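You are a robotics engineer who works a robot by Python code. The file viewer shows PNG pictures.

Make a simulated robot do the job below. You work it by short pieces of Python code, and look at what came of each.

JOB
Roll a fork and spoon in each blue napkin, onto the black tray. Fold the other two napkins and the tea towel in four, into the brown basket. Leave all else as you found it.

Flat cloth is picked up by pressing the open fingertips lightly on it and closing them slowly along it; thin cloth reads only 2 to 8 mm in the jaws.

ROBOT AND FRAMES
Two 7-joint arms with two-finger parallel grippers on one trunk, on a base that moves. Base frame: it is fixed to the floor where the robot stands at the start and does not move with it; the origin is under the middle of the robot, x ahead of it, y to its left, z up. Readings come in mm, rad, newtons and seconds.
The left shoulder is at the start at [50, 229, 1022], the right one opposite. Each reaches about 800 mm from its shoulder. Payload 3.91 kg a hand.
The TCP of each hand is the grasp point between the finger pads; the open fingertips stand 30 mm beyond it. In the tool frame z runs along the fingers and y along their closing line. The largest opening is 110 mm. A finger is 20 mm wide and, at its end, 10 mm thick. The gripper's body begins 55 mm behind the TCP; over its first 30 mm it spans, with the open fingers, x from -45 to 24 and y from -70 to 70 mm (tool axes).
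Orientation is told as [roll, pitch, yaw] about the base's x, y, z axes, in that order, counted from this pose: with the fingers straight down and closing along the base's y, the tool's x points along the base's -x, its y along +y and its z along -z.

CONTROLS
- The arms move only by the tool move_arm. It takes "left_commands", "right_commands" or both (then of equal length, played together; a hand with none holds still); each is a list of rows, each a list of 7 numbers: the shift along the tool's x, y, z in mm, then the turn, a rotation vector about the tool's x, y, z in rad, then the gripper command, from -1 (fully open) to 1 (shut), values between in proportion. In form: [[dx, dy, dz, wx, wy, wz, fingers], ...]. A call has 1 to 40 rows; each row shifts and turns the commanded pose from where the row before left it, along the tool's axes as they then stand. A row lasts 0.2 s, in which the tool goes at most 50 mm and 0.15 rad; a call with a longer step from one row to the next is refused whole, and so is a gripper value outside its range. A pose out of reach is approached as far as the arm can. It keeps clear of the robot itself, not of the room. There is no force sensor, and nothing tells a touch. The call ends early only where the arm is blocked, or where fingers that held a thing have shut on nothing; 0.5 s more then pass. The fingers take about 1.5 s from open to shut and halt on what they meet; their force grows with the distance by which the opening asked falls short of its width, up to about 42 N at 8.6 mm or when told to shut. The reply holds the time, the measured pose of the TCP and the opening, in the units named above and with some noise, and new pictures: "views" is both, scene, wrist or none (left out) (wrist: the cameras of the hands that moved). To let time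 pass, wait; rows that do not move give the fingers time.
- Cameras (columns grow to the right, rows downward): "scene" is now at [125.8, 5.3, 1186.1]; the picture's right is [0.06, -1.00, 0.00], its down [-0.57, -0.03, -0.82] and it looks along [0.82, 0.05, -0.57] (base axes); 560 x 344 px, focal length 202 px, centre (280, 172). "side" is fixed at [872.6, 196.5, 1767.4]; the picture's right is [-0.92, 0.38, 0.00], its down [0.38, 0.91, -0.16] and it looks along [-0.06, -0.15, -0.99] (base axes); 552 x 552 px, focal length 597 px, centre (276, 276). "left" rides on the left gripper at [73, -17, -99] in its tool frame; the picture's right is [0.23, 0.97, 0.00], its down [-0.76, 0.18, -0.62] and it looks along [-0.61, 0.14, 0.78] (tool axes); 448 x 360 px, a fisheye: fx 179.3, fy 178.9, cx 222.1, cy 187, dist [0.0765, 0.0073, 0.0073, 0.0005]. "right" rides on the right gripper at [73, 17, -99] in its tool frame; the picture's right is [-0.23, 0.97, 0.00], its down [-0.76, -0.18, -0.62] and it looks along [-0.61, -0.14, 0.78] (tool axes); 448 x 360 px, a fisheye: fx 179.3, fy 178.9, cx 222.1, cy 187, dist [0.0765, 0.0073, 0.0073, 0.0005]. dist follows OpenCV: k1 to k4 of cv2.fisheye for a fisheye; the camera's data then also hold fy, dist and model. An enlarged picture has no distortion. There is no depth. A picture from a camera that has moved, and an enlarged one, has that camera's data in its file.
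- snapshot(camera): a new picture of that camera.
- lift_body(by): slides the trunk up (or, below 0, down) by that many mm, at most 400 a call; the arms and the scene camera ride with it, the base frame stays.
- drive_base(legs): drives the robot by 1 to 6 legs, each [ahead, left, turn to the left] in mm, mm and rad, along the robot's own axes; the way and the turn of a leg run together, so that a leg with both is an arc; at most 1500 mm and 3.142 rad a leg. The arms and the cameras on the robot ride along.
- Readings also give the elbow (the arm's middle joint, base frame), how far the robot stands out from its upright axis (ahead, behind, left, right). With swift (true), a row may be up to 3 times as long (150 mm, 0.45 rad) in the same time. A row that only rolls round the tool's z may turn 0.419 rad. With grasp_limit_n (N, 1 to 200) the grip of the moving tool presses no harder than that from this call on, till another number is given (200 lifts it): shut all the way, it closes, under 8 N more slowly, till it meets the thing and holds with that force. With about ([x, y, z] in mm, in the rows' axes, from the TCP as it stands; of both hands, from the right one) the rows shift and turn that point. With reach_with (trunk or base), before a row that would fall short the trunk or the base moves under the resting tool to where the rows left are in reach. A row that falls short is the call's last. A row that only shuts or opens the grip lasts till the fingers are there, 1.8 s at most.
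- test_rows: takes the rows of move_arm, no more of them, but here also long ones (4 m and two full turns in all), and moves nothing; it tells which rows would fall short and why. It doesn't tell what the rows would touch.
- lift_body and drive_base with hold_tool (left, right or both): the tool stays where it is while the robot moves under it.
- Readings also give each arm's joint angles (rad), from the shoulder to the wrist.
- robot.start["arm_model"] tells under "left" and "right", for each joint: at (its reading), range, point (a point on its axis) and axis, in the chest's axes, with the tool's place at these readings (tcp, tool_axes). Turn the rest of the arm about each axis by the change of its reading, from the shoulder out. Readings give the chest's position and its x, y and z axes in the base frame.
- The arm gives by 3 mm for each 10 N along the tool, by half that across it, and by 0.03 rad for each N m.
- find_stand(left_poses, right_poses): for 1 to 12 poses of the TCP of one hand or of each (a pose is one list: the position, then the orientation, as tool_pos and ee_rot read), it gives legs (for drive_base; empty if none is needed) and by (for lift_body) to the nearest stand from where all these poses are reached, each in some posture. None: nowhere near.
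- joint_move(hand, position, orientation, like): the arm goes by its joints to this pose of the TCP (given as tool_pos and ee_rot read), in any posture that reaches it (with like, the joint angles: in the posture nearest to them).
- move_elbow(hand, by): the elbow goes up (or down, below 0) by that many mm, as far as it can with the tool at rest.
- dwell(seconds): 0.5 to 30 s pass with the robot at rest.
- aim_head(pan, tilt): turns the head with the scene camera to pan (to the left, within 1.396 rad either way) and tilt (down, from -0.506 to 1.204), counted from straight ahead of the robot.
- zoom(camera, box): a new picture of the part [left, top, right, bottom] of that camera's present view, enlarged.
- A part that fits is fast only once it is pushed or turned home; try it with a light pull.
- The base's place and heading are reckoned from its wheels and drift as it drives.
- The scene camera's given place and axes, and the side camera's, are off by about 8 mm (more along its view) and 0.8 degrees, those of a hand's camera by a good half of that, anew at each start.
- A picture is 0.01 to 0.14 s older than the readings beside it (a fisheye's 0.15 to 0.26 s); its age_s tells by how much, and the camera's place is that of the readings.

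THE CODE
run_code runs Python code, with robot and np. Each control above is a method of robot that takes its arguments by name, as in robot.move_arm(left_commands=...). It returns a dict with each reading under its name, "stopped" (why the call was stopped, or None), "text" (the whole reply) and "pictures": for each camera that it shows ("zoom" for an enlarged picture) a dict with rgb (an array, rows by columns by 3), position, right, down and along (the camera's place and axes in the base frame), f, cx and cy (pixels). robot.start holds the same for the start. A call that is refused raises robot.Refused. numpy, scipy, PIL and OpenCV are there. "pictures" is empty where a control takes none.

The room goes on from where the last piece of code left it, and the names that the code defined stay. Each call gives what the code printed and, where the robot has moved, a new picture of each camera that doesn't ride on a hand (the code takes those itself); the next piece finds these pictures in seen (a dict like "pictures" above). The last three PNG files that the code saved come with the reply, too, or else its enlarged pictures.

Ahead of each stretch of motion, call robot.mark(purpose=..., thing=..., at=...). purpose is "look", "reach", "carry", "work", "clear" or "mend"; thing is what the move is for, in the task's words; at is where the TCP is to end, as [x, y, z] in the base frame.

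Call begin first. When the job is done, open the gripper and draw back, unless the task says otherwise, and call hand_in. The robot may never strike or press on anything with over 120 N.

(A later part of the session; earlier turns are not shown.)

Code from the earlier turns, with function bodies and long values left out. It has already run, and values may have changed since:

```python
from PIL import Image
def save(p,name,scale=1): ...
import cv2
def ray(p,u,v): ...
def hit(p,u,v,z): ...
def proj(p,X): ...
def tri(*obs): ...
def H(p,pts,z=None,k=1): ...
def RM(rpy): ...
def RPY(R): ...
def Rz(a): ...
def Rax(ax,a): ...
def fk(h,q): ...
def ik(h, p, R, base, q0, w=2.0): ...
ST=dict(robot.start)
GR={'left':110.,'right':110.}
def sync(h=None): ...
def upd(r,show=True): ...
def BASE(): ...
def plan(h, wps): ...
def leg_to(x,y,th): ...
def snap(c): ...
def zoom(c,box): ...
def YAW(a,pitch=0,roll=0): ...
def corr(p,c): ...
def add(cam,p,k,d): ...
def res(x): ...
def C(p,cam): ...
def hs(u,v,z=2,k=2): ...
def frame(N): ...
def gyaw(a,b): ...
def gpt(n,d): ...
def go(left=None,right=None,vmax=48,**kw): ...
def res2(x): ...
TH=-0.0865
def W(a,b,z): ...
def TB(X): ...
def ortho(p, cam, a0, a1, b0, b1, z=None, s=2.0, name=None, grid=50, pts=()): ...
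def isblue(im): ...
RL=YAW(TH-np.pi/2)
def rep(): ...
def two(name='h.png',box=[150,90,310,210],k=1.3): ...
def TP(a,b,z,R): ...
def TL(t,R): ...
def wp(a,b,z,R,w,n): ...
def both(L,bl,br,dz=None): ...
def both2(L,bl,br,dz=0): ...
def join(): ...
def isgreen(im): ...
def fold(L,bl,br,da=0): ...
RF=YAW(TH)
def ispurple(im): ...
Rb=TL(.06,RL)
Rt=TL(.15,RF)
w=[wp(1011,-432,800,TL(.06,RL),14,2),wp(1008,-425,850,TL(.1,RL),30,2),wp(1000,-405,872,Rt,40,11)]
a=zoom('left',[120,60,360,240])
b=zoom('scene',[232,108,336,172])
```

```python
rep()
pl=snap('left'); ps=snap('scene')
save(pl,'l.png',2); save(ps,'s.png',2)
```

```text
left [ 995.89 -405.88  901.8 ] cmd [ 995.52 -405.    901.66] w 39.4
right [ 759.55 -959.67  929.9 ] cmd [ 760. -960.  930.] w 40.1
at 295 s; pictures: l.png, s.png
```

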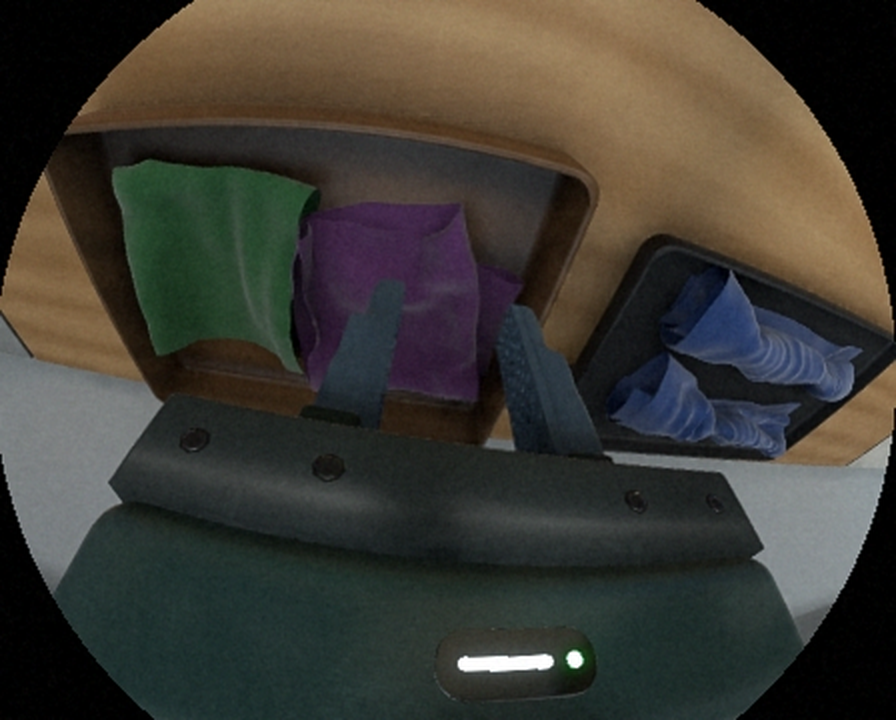

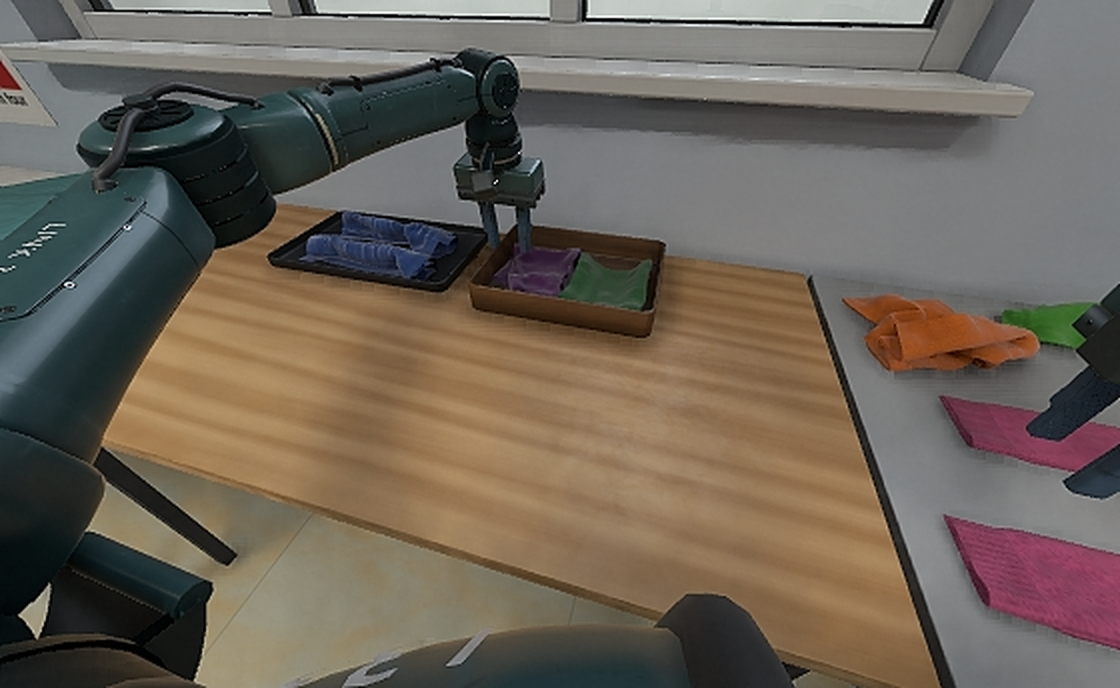

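```python
zl=zoom('left',[130,70,290,220]); 
im=np.clip(255*(zl['rgb']/255.)**0.6,0,255); save({'rgb':im},'zl.png',1.6)
ortho(zl,'left',940,1180,-540,-320,z=795,s=3.5,name='o.png',grid=20)
zs=zoom('scene',[225,100,345,175]); im=np.clip(255*(zs['rgb']/255.)**0.7,0,255); save({'rgb':im},'zs.png',1.8)
print(zl['rgb'].shape, zs['rgb'].shape)
```

```text
(448, 448, 3) (344, 560, 3)
at 295 s; pictures: zl.png, o.png, zs.png
```

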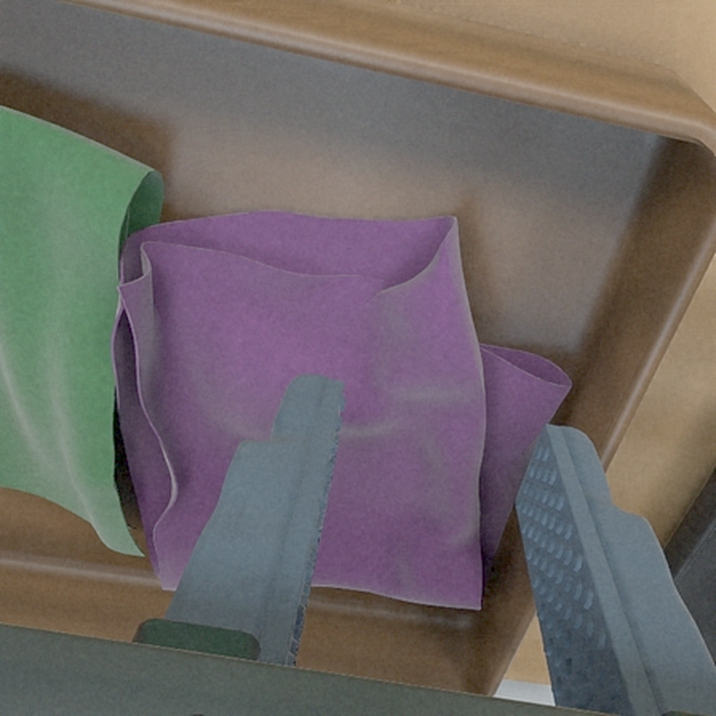

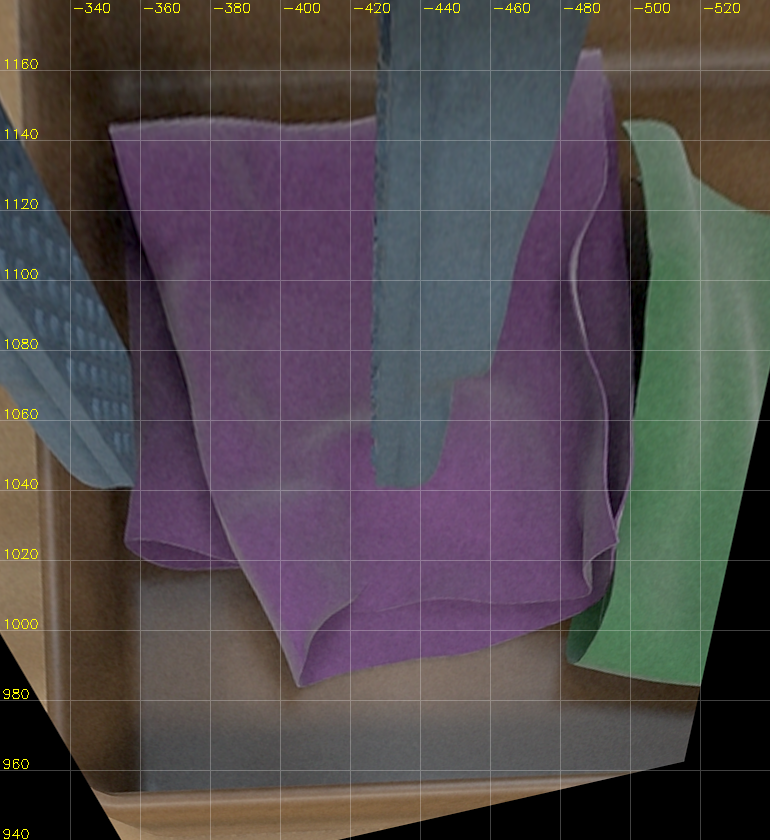

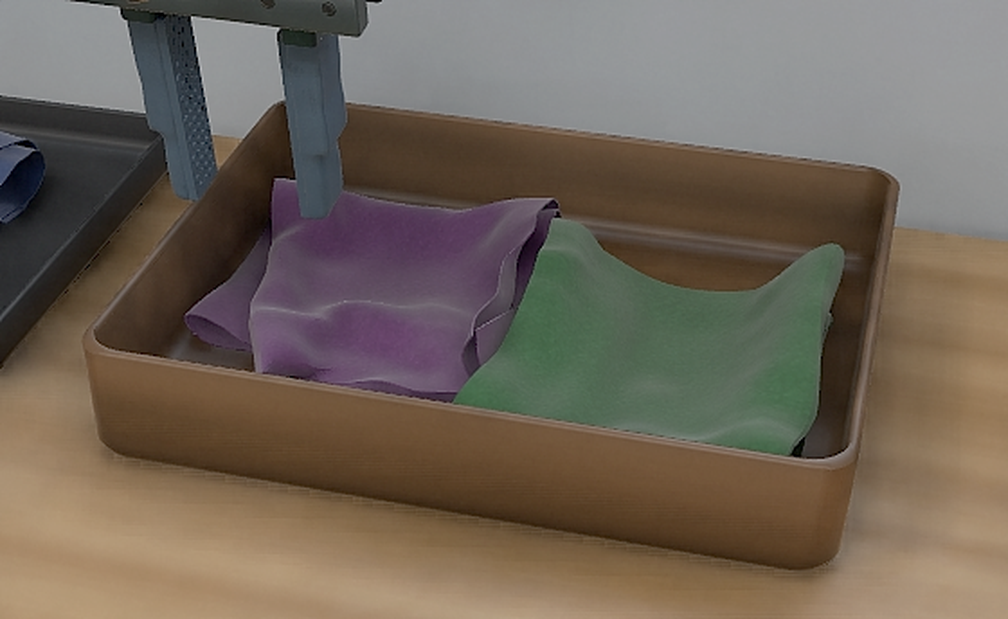

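```python
Rt=TL(.15,RF)
robot.mark(purpose='mend',thing='purple napkin',at=[float(x) for x in TP(1002,-403,786,Rt)])
r=go(left=[wp(1001,-403,815,Rt,36,3),wp(1002,-403,786,Rt,36,3),wp(1002,-403,786,Rt,0,9),wp(1002,-403,786,Rt,0,1)])
rep()
zl=zoom('left',[150,90,300,230]); im=np.clip(255*(zl['rgb']/255.)**0.6,0,255); save({'rgb':im},'zl.png',1.6)
zs=zoom('scene',[225,100,345,175]); im=np.clip(255*(zs['rgb']/255.)**0.7,0,255); save({'rgb':im},'zs.png',1.8)
```

```text
t 299.6 stopped stopped in row 14 (left hand): the held thing left the tool; the commanded pose is now the measured one base [306.9, -687.6, -0.087] chest z 1024.1
  left [958.3, -487.6, 818.0] [-0.002, -0.152, -0.089] w 3.4 err [-0.67  0.07  2.34] elbow [661.9, -350.0, 1027.1] q [ 1.59  0.55 -1.68  1.    1.58 -1.36  0.45]
  right [673.7, -1021.7, 930.0] [-0.005, 0.003, 1.487] w 40.1 err [-0.52  0.37  0.  ] elbow [446.9, -1213.1, 1071.2] q [ 1.92  1.16 -1.66  2.    1.79 -1.72 -0.72]
STOPPED t: 299.6
left_tool_pos: [958.3, -487.6, 818.0]
left_ee_rot: [-0.002, -0.152, -0.089]
left_grip_width: 3.4
left_joint angles: [1.59, 0.546, -1.682, 0.997, 1.576, -1.356, 0.452]
left_elbow: [661.9, -350.0, 1027.1]
right_tool_pos: [673.7, -1021.7, 930.0]
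right_ee_rot: [-0.005, 0.003, 1.487]
right_grip_width: 40.1
right_joint angles: [1.918, 1.157, -1.662, 2.002, 1.787, -1.719, -0.717]
right_elbow: [446.9, -1213.1, 1071.2]
left joints allow a turn about the tool's z of: [3.316, -2.443]
trunk travel left (down, up): [-244.0, 259.0]
robot x, y, heading: [306.9, -687.6, -0.087]
stands out: [670.0, 30
left [ 996.84 -402.99  818.  ] cmd [ 997.52 -403.    815.66] w 3.4
right [ 759.45 -959.68  930.  ] cmd [ 760. -960.  930.] w 40.1
at 300 s; pictures: scene, side, zl.png, zs.png
```

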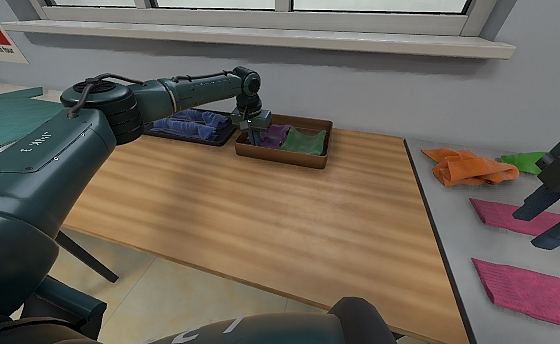

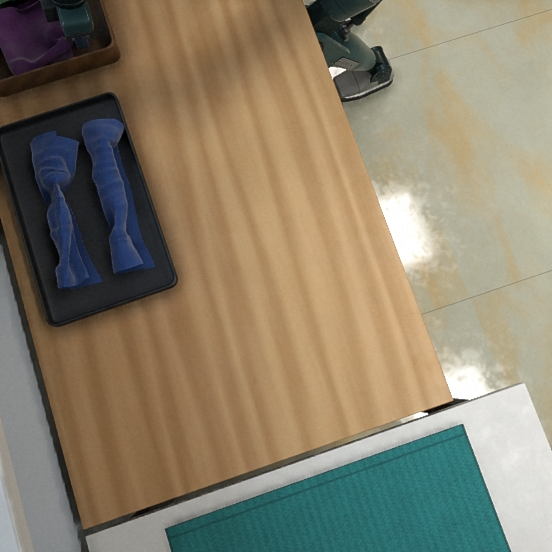

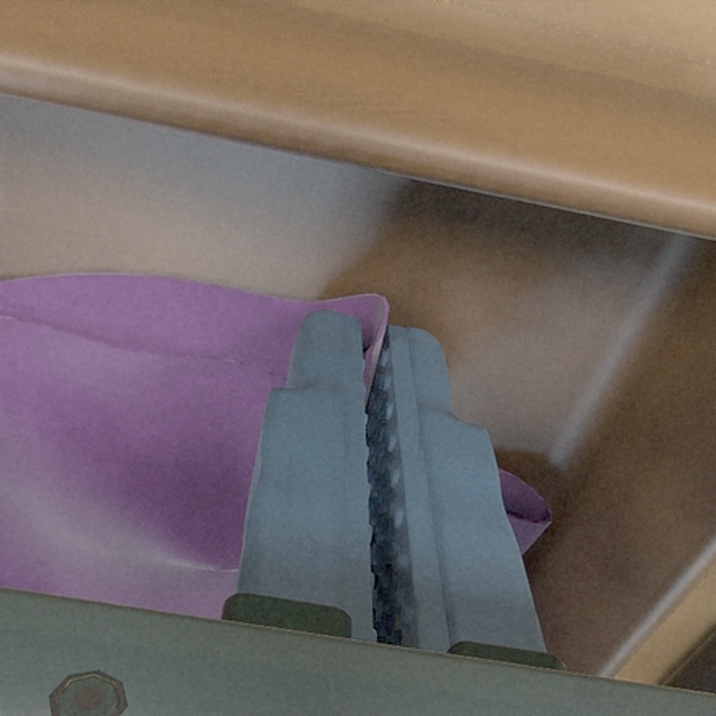

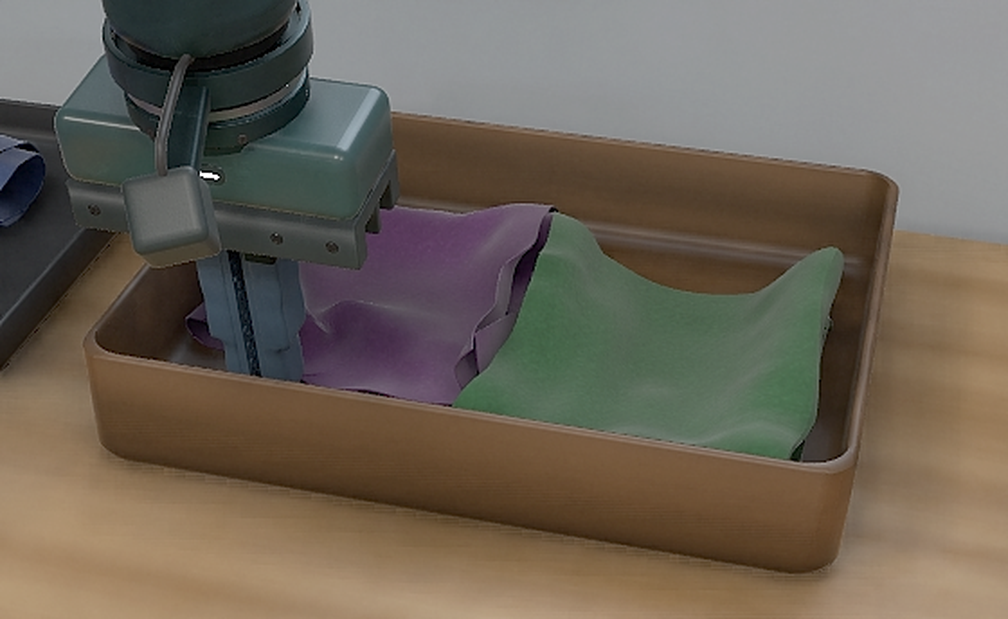

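```python
GR['left']=3.4; sync('left')
robot.mark(purpose='mend',thing='purple napkin',at=[float(x) for x in TP(1026,-366,803,Rt)])
r=go(left=[wp(1002,-403,787,Rt,0,2),wp(1004,-396,806,Rt,0,3),wp(1022,-368,808,Rt,0,5)],show=False)
rep()
zl=zoom('left',[140,90,300,240]); im=np.clip(255*(zl['rgb']/255.)**0.6,0,255); save({'rgb':im},'zl.png',1.6)
zs=zoom('scene',[225,100,345,175]); im=np.clip(255*(zs['rgb']/255.)**0.7,0,255); save({'rgb':im},'zs.png',1.8)
zd=zoom('side',[0,0,130,110]); im=np.clip(255*(zd['rgb']/255.)**0.6,0,255); save({'rgb':im},'zd.png',1.3)
```

```text
left [1017.85 -367.44  836.6 ] cmd [1017.52 -368.    837.66] w 2.0
right [ 759.64 -959.56  929.9 ] cmd [ 760. -960.  930.] w 40.1
at 302 s; pictures: scene, side, zl.png, zs.png, zd.png
```

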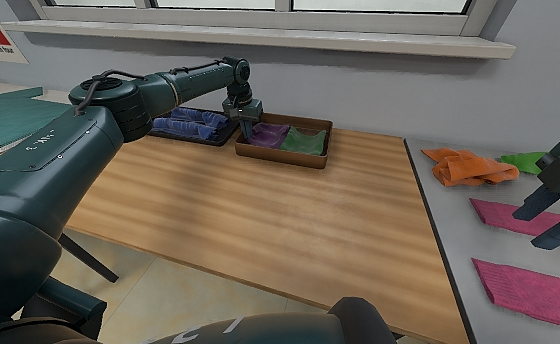

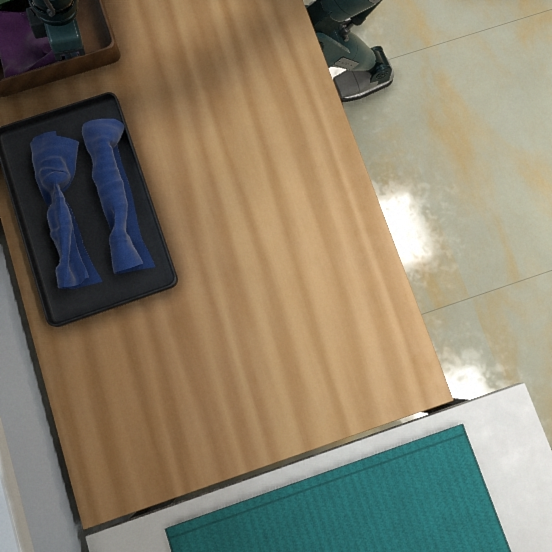

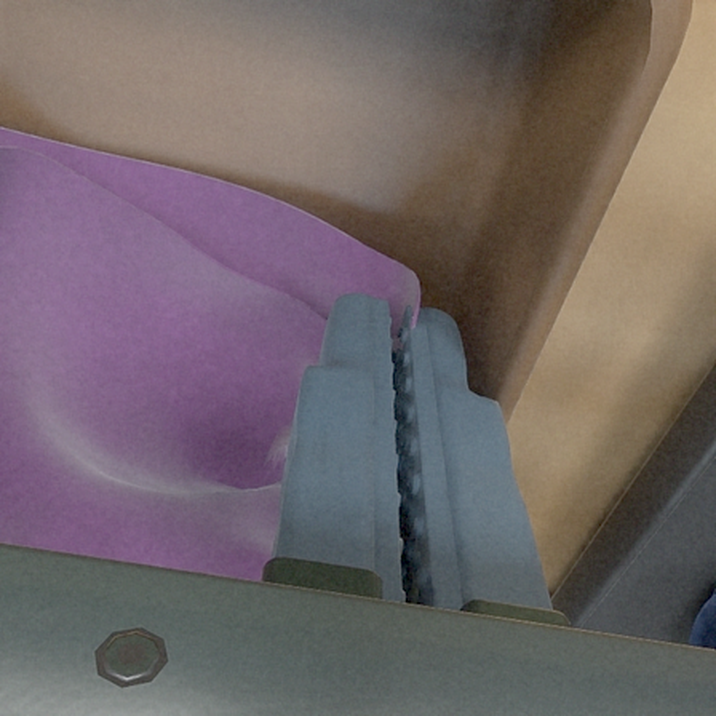

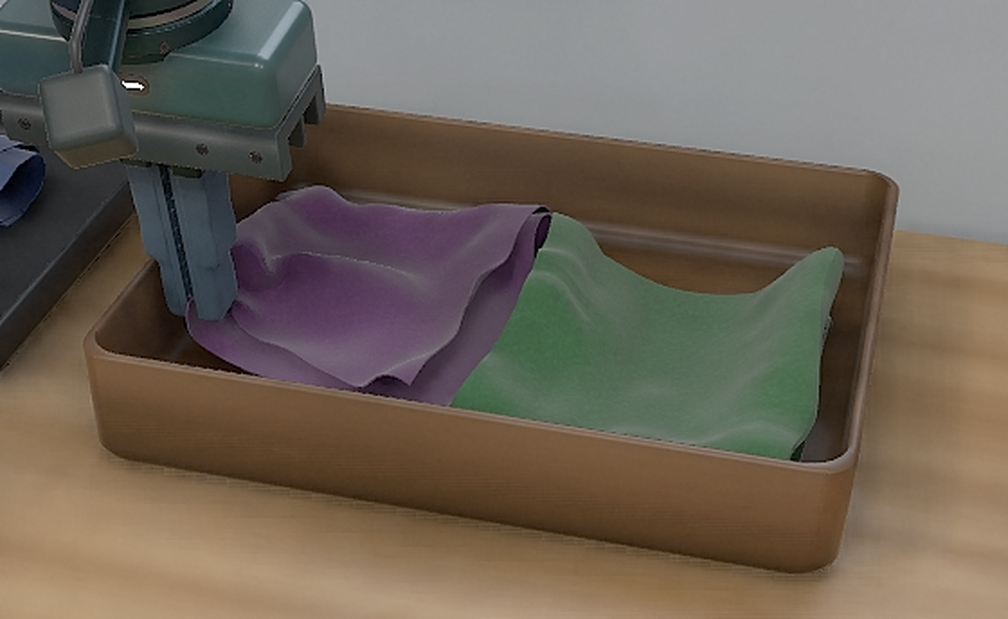

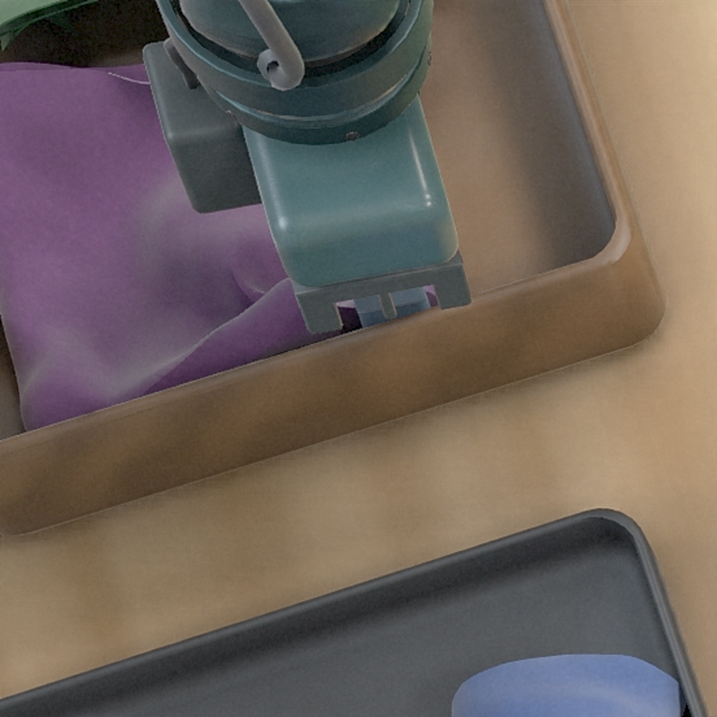

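```python
robot.mark(purpose='clear',thing='purple napkin',at=[float(x) for x in TP(1005,-385,885,Rt)])
r=go(left=[wp(1026,-367,797,Rt,0,3),wp(1026,-369,797,Rt,16,3),wp(1025,-371,830,Rt,20,3),wp(1005,-385,885,Rt,40,3)],show=False)
rep()
zl=zoom('left',[110,70,280,230]); im=np.clip(255*(zl['rgb']/255.)**0.6,0,255); save({'rgb':im},'zl.png',1.6)
ortho(zl,'left',940,1180,-540,-320,z=795,s=3.5,name='o.png',grid=20)
zs=zoom('scene',[225,100,345,175]); im=np.clip(255*(zs['rgb']/255.)**0.7,0,255); save({'rgb':im},'zs.png',1.8)
```

```text
left [1000.38 -384.71  914.2 ] cmd [1000.52 -385.    914.66] w 40.5
right [ 759.64 -959.56  930.  ] cmd [ 760. -960.  930.] w 40.1
at 305 s; pictures: scene, side, zl.png, o.png, zs.png
```

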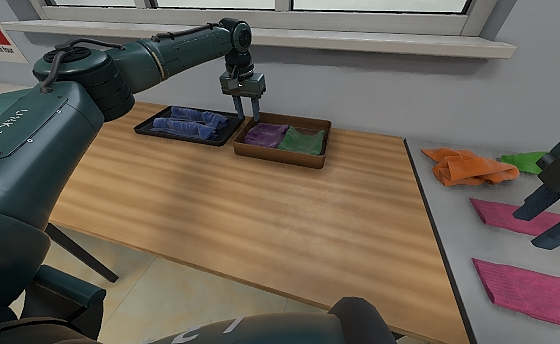

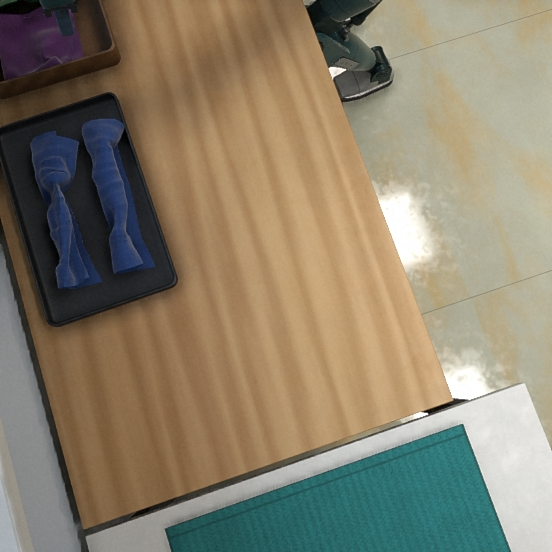

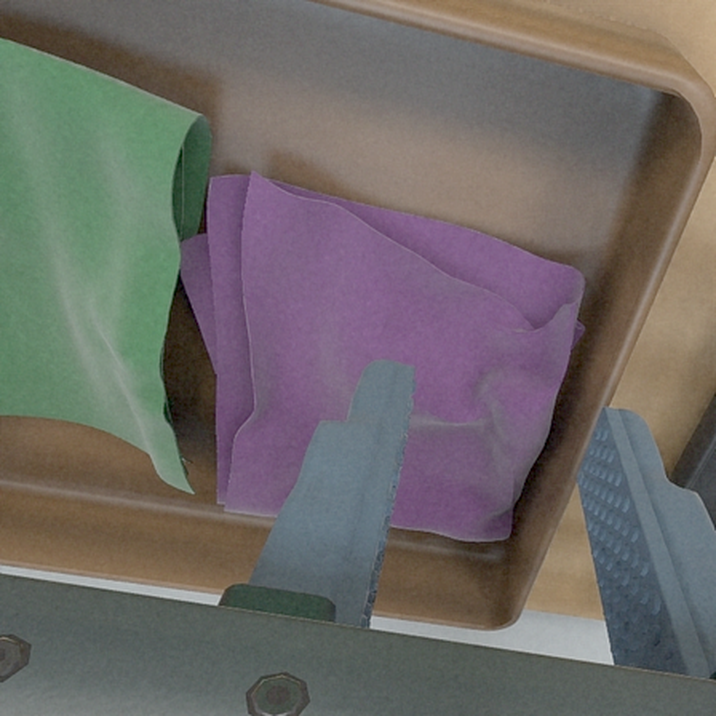

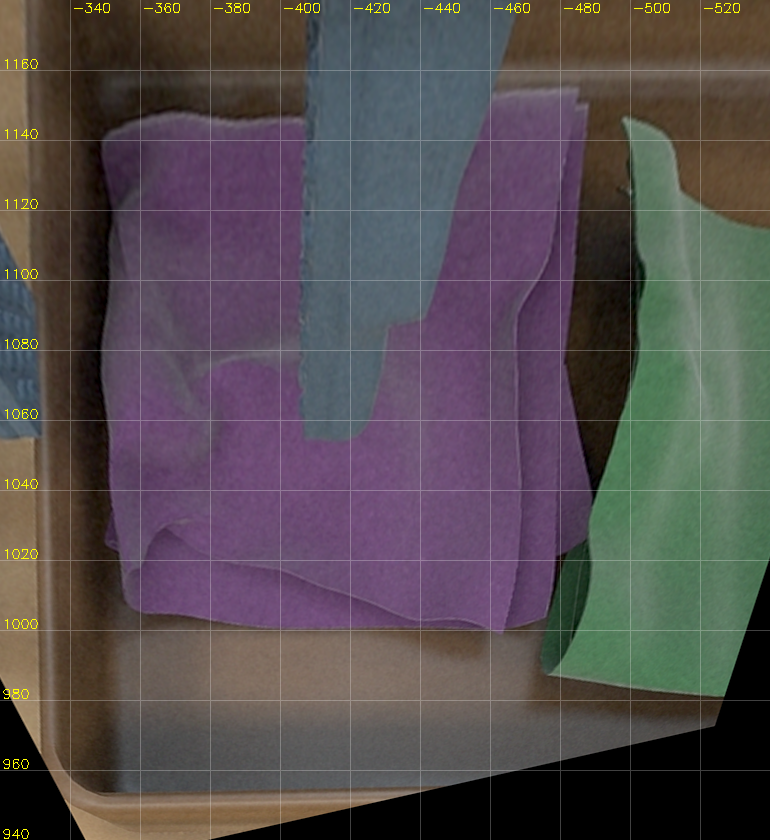

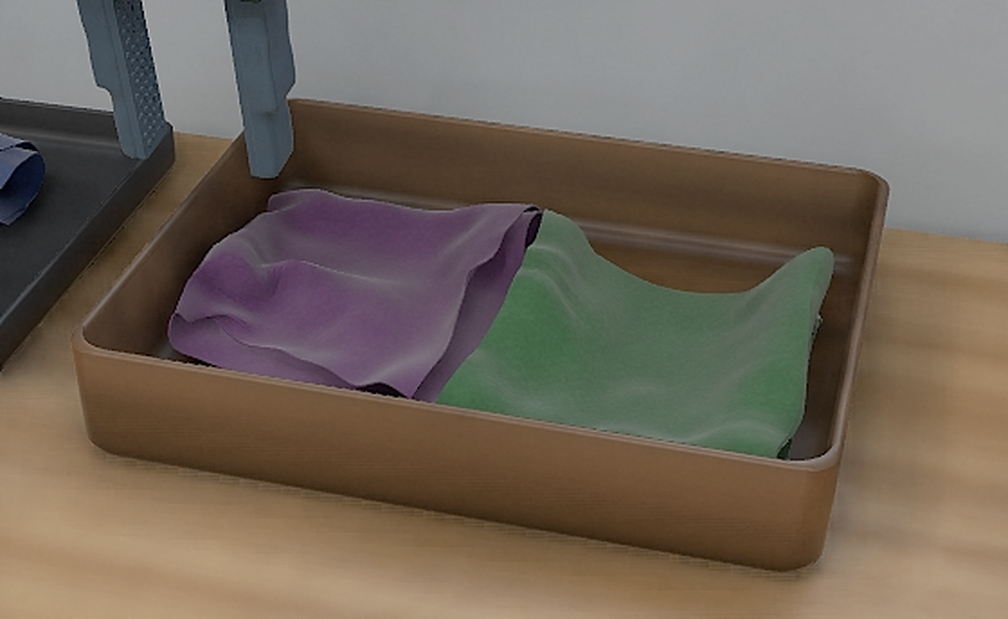

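```python
a=zoom('scene',[0,0,120,150]); save(a,'a.png',1.6)
b=zoom('side',[130,360,552,552]); save(b,'b.png',1.5)
pr=snap('right'); save(pr,'r.png',2)
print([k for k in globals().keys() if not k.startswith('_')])
import os; print(os.listdir('.'))
```

```text
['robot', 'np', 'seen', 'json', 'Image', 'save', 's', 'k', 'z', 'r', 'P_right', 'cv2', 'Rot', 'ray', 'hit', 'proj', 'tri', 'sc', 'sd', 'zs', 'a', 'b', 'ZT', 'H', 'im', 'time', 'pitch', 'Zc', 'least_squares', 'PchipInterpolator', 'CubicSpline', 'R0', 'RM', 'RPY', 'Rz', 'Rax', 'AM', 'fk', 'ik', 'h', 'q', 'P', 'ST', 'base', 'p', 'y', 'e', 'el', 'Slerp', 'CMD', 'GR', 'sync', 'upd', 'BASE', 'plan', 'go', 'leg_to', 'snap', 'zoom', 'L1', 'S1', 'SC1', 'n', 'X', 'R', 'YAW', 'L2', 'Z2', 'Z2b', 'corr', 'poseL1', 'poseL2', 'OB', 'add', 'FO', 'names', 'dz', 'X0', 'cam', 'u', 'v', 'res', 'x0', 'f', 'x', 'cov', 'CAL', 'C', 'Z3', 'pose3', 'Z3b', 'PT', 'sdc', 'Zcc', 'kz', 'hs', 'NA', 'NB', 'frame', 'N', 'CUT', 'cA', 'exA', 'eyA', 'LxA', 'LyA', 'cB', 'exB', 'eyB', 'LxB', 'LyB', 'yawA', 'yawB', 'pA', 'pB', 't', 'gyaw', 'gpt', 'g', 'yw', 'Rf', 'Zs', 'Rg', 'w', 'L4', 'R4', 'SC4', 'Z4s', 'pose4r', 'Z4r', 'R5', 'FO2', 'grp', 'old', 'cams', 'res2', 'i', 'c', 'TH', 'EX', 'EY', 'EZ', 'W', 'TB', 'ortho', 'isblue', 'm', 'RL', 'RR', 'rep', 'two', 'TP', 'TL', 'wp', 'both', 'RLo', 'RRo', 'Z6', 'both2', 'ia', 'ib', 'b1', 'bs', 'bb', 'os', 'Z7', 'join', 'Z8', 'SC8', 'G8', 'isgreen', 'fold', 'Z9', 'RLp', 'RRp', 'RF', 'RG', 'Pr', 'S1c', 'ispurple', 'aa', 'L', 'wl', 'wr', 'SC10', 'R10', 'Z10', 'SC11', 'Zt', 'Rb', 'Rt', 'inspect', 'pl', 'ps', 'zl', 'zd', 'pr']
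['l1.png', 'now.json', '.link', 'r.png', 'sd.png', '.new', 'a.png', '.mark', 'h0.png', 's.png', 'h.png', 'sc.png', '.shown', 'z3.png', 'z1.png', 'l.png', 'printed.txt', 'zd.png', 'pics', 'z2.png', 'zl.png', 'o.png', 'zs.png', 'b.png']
at 305 s; pictures: a.png, b.png, r.png
```

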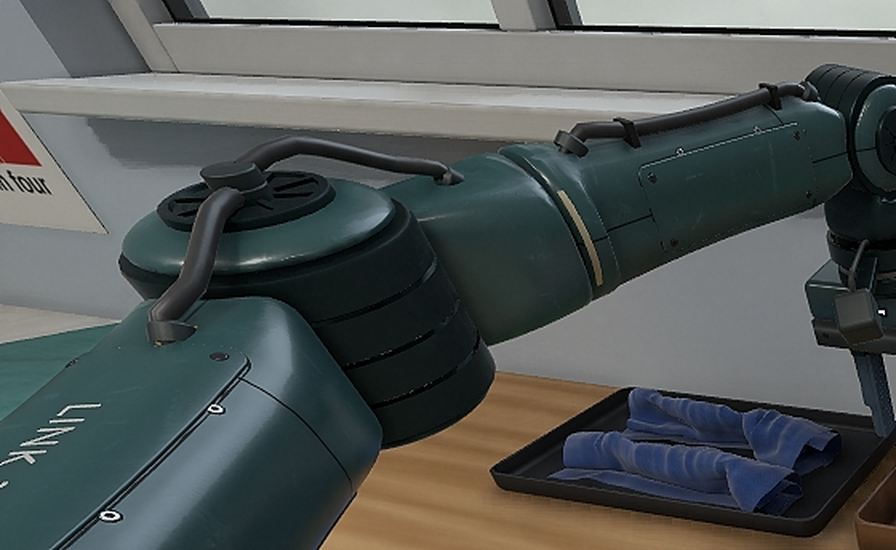

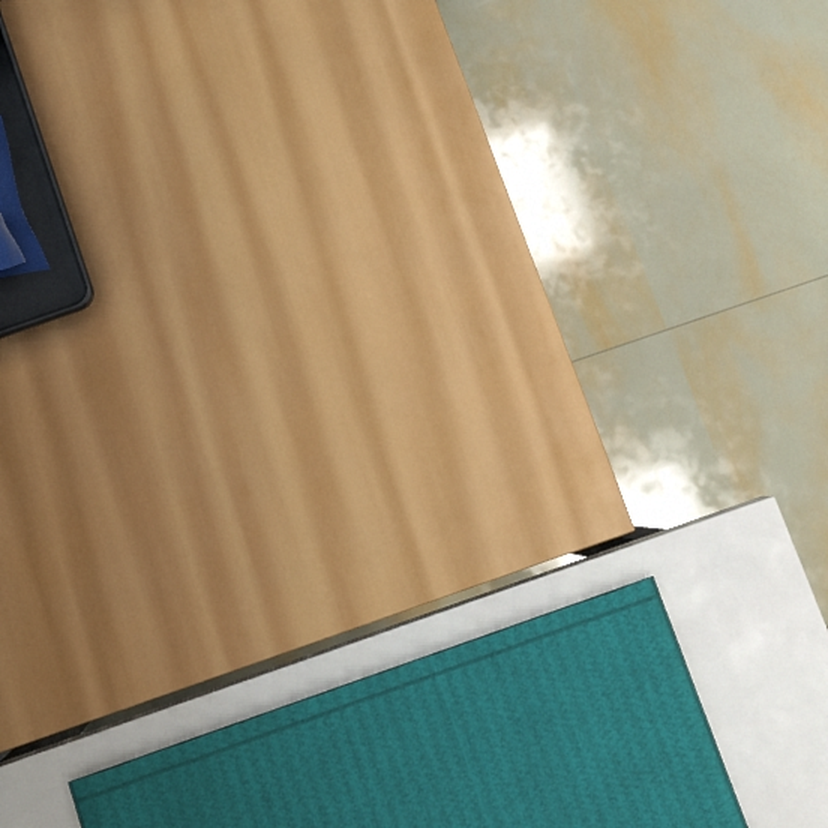

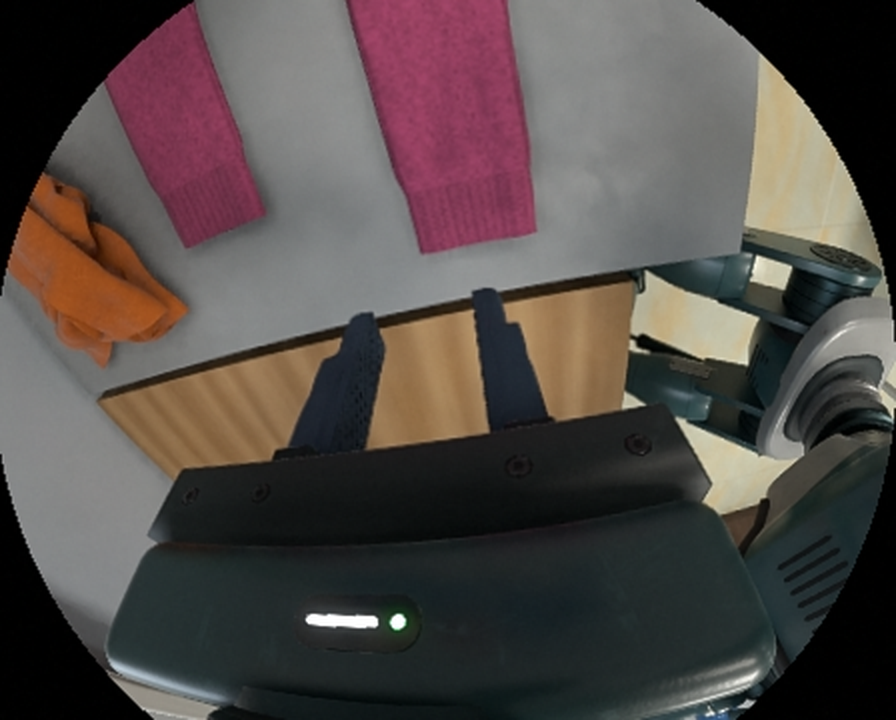

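```python
ims=[]
for k in ['S1','SC1','SC4','SC8','SC10','SC11','Zt','Z10','R10','Z9','Z8','sc']:
    v=globals()[k]
    if isinstance(v,dict) and 'rgb' in v:
        print(k,v['rgb'].shape,np.round(v['position']),np.round(v['along'],2),v['f'])
        im=Image.fromarray(v['rgb'].astype(np.uint8)).resize((560,344)); im=np.array(im); cv2.putText(im,k,(5,20),0,.7,(255,255,0),2); ims.append(im)
    else: print(k,type(v))
while len(ims)%3: ims.append(np.zeros_like(ims[0]))
Image.fromarray(np.vstack([np.hstack(ims[i:i+3]) for i in range(0,len(ims),3)])).save('a.png')
st=robot.start['pictures']; save(st['scene'],'b.png',2.5)
```

```text
S1 (552, 552, 3) [ 873.  196. 1767.] [-0.06 -0.15 -0.99] 597.4
SC1 (344, 560, 3) [ 407.  -41. 1192.] [ 0.07 -0.85 -0.52] 202.0
SC4 (344, 560, 3) [ 442.  102. 1168.] [ 0.7  -0.05 -0.72] 202.0
SC8 (344, 560, 3) [ 450. -445. 1173.] [ 0.7  -0.06 -0.72] 202.0
SC10 (344, 560, 3) [ 373. -790. 1204.] [ 0.34 -0.83 -0.44] 202.0
SC11 (344, 560, 3) [ 362. -597. 1220.] [ 0.25  0.92 -0.29] 202.0
Zt (344, 560, 3) [ 369. -792. 1194.] [ 0.33 -0.83 -0.45] 1216.2
Z10 (344, 560, 3) [ 373. -790. 1204.] [ 0.34 -0.83 -0.44] 1216.2
R10 (360, 448, 3) [  650. -1094.  1028.] [ 0.2   0.59 -0.78] 179.3
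Z9 (344, 560, 3) [ 423. -704. 1170.] [ 0.7  -0.06 -0.72] 579.0
Z8 (344, 560, 3) [ 423. -704. 1171.] [ 0.7  -0.06 -0.72] 330.9
sc (344, 560, 3) [ 126.    5. 1186.] [ 0.82  0.05 -0.57] 202.0
at 305 s; pictures: a.png, b.png
```

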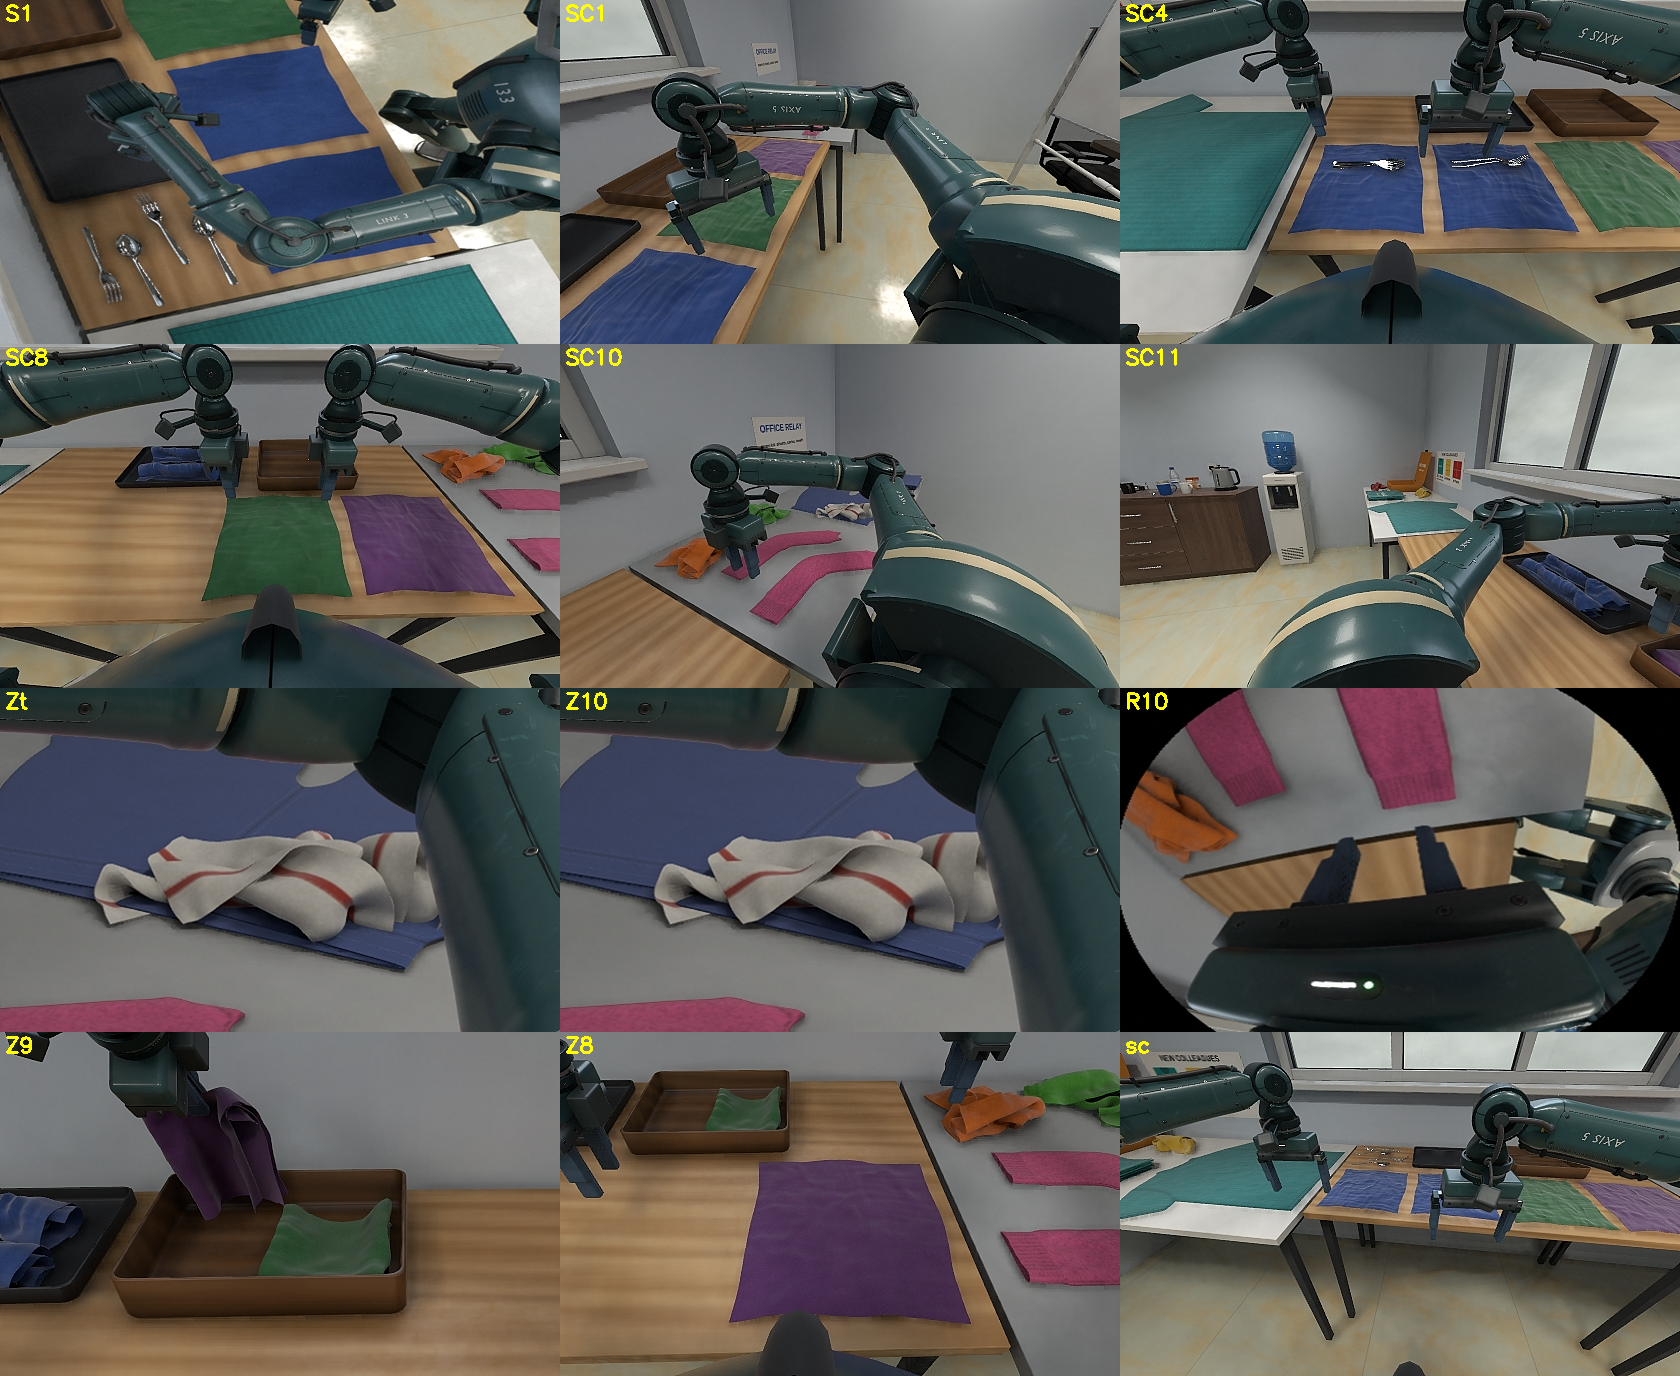

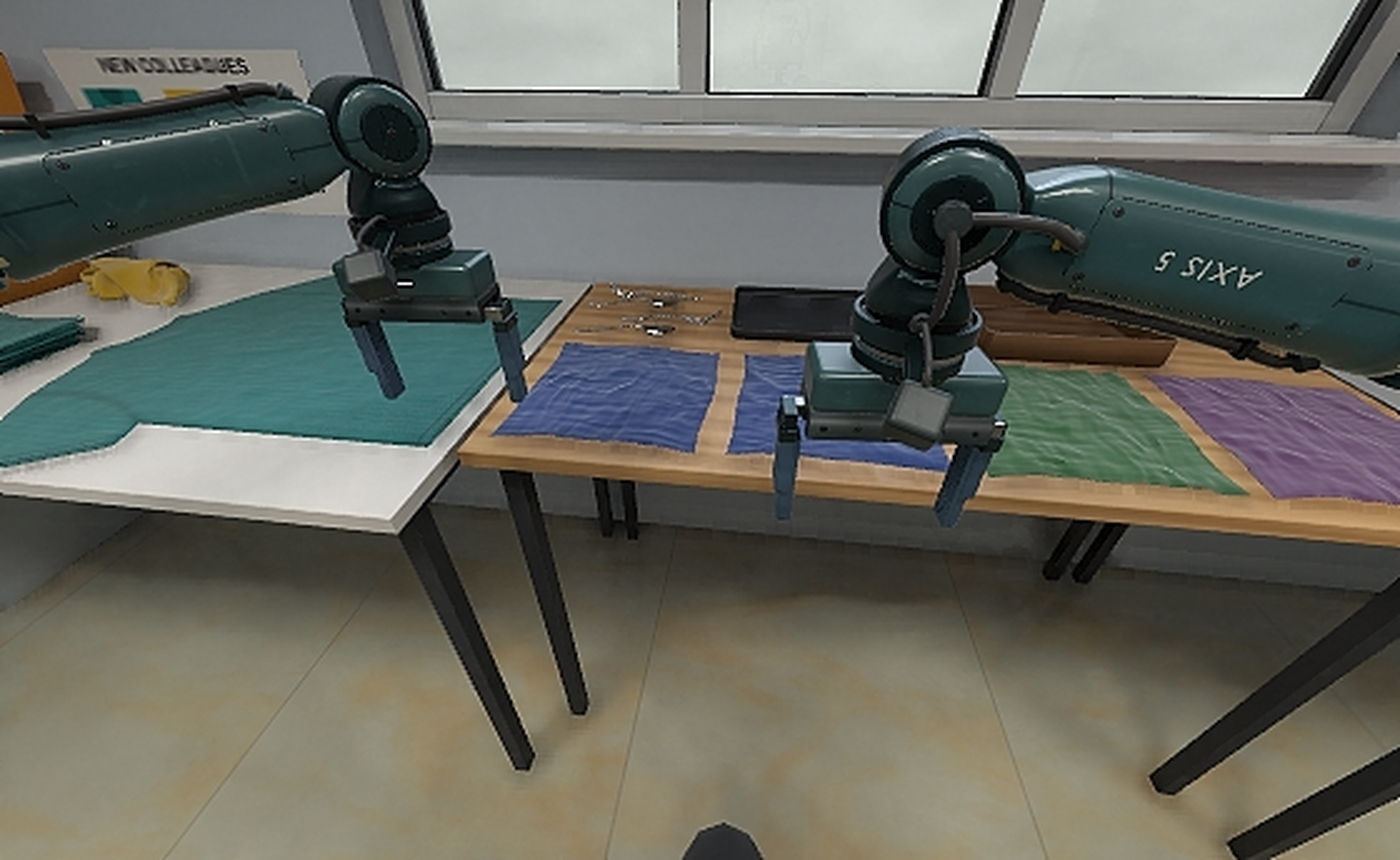

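```python
robot.mark(purpose='clear',thing='purple napkin',at=[float(x) for x in W(770,-390,945)])
r=go(left=[(W(960,-385,940),TL(.05,YAW(TH+0.25*(RPY(RL)[2]-TH))),50,3),(W(770,-390,945),RL,60,8)])
robot.mark(purpose='reach',thing='tea towel',at=[float(x) for x in W(667,-1212,945)])
t1=W(262,-690,0); t2=W(262,-1480,0)
l1=leg_to(t1[0],t1[1],TH); d=Rz(-TH)[:2,:2]@(t2-t1)[:2]
r=robot.drive_base(legs=[l1,[float(d[0]),float(d[1]),0.]]); upd(r,False); sync(); print(r['stopped'],ST['robot x, y, heading'],TB([*ST['robot x, y, heading'][:2],0]))
r=robot.aim_head(pan=0.,tilt=0.75); upd(r,False); rep()
SC12=r['pictures']['scene']; save(SC12,'s.png',2)
```

```text
t 307.6 stopped None base [306.9, -687.6, -0.087] chest z 1024.3
  left [733.5, -454.6, 944.6] [0.002, -0.004, -1.66] w 60.9 err [ 0.07  0.46 -0.4 ] elbow [554.8, -221.1, 1069.1] q [ 1.84  1.08 -1.54  1.95  1.8  -1.77 -0.68]
  right [673.8, -1021.6, 929.9] [-0.004, 0.003, 1.487] w 40.1 err [-0.42  0.47 -0.1 ] elbow [446.9, -1213.1, 1071.2] q [ 1.92  1.16 -1.66  2.    1.79 -1.72 -0.72]
stopped in leg 2: the robot was blocked (the scanner: something stands in the base's way); the commanded pose is now the measured one [185.4, -917.7, -0.082] [ 263.99 -898.25    0.  ]
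left [ 666.74 -619.82  944.3 ] cmd [ 666.74 -619.82  944.3 ] w 60.9
right [  658.26 -1189.88   929.7 ] cmd [  658.25 -1189.78   929.7 ] w 40.1
at 316 s; pictures: scene, side, s.png
```

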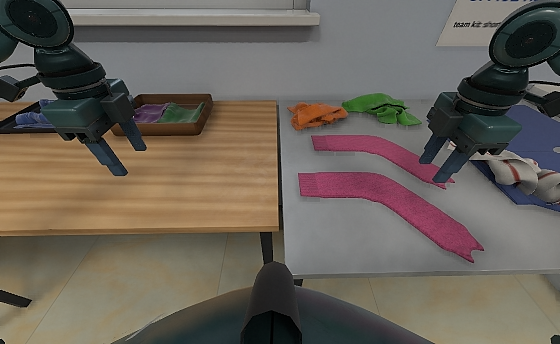

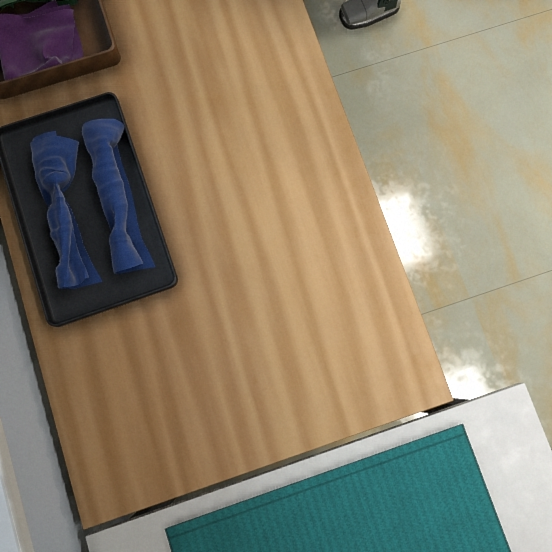

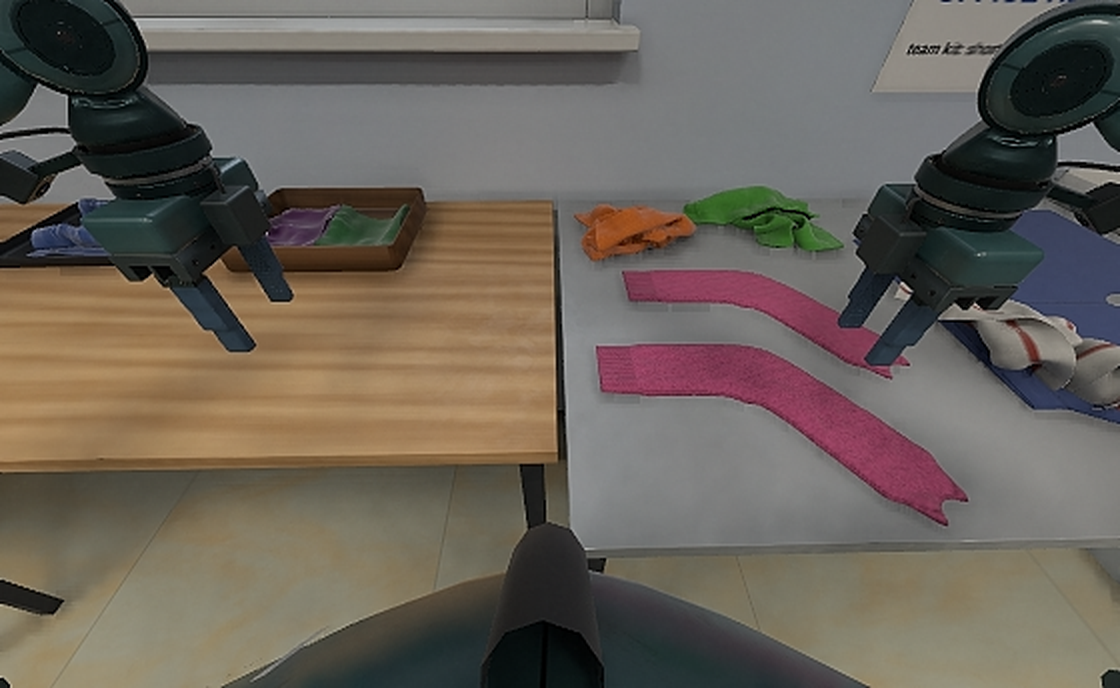

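```python
print(r['text'][:1500])
robot.mark(purpose='look',thing='way to the tea towel',at=[float(x) for x in ST['right_tool_pos']])
r=robot.aim_head(pan=-1.3,tilt=0.95); upd(r,False)
SC13=r['pictures']['scene']; save(SC13,'s.png',2)
pr=snap('right'); save(pr,'r.png',2)
pl=snap('left'); save(pl,'l.png',2)
```

```text
t: 316.1
left_tool_pos: [610.7, -675.1, 944.3]
left_ee_rot: [0.0, -0.003, -1.655]
left_grip_width: 60.9
left_joint angles: [1.843, 1.077, -1.538, 1.95, 1.796, -1.773, -0.675]
left_elbow: [431.0, -442.0, 1069.0]
right_tool_pos: [553.0, -1242.3, 929.7]
right_ee_rot: [-0.006, 0.004, 1.491]
right_grip_width: 40.1
right_joint angles: [1.918, 1.157, -1.662, 2.002, 1.787, -1.719, -0.717]
right_elbow: [327.1, -1434.9, 1071.0]
trunk travel left (down, up): [-244.0, 259.0]
robot x, y, heading: [185.4, -917.7, -0.082]
stands out: [460.0, 300.0, 560.0, 570.0]
chest position: [183.6, -916.3, 1024.2]
chest axes: [[0.9967, -0.0813, 0.0], [0.0813, 0.9967, 0.0], [0.0, 0.0, 1.0]]
head pan, tilt: [0.002, 0.75]
at 318 s; pictures: scene, side, s.png, r.png, l.png
```

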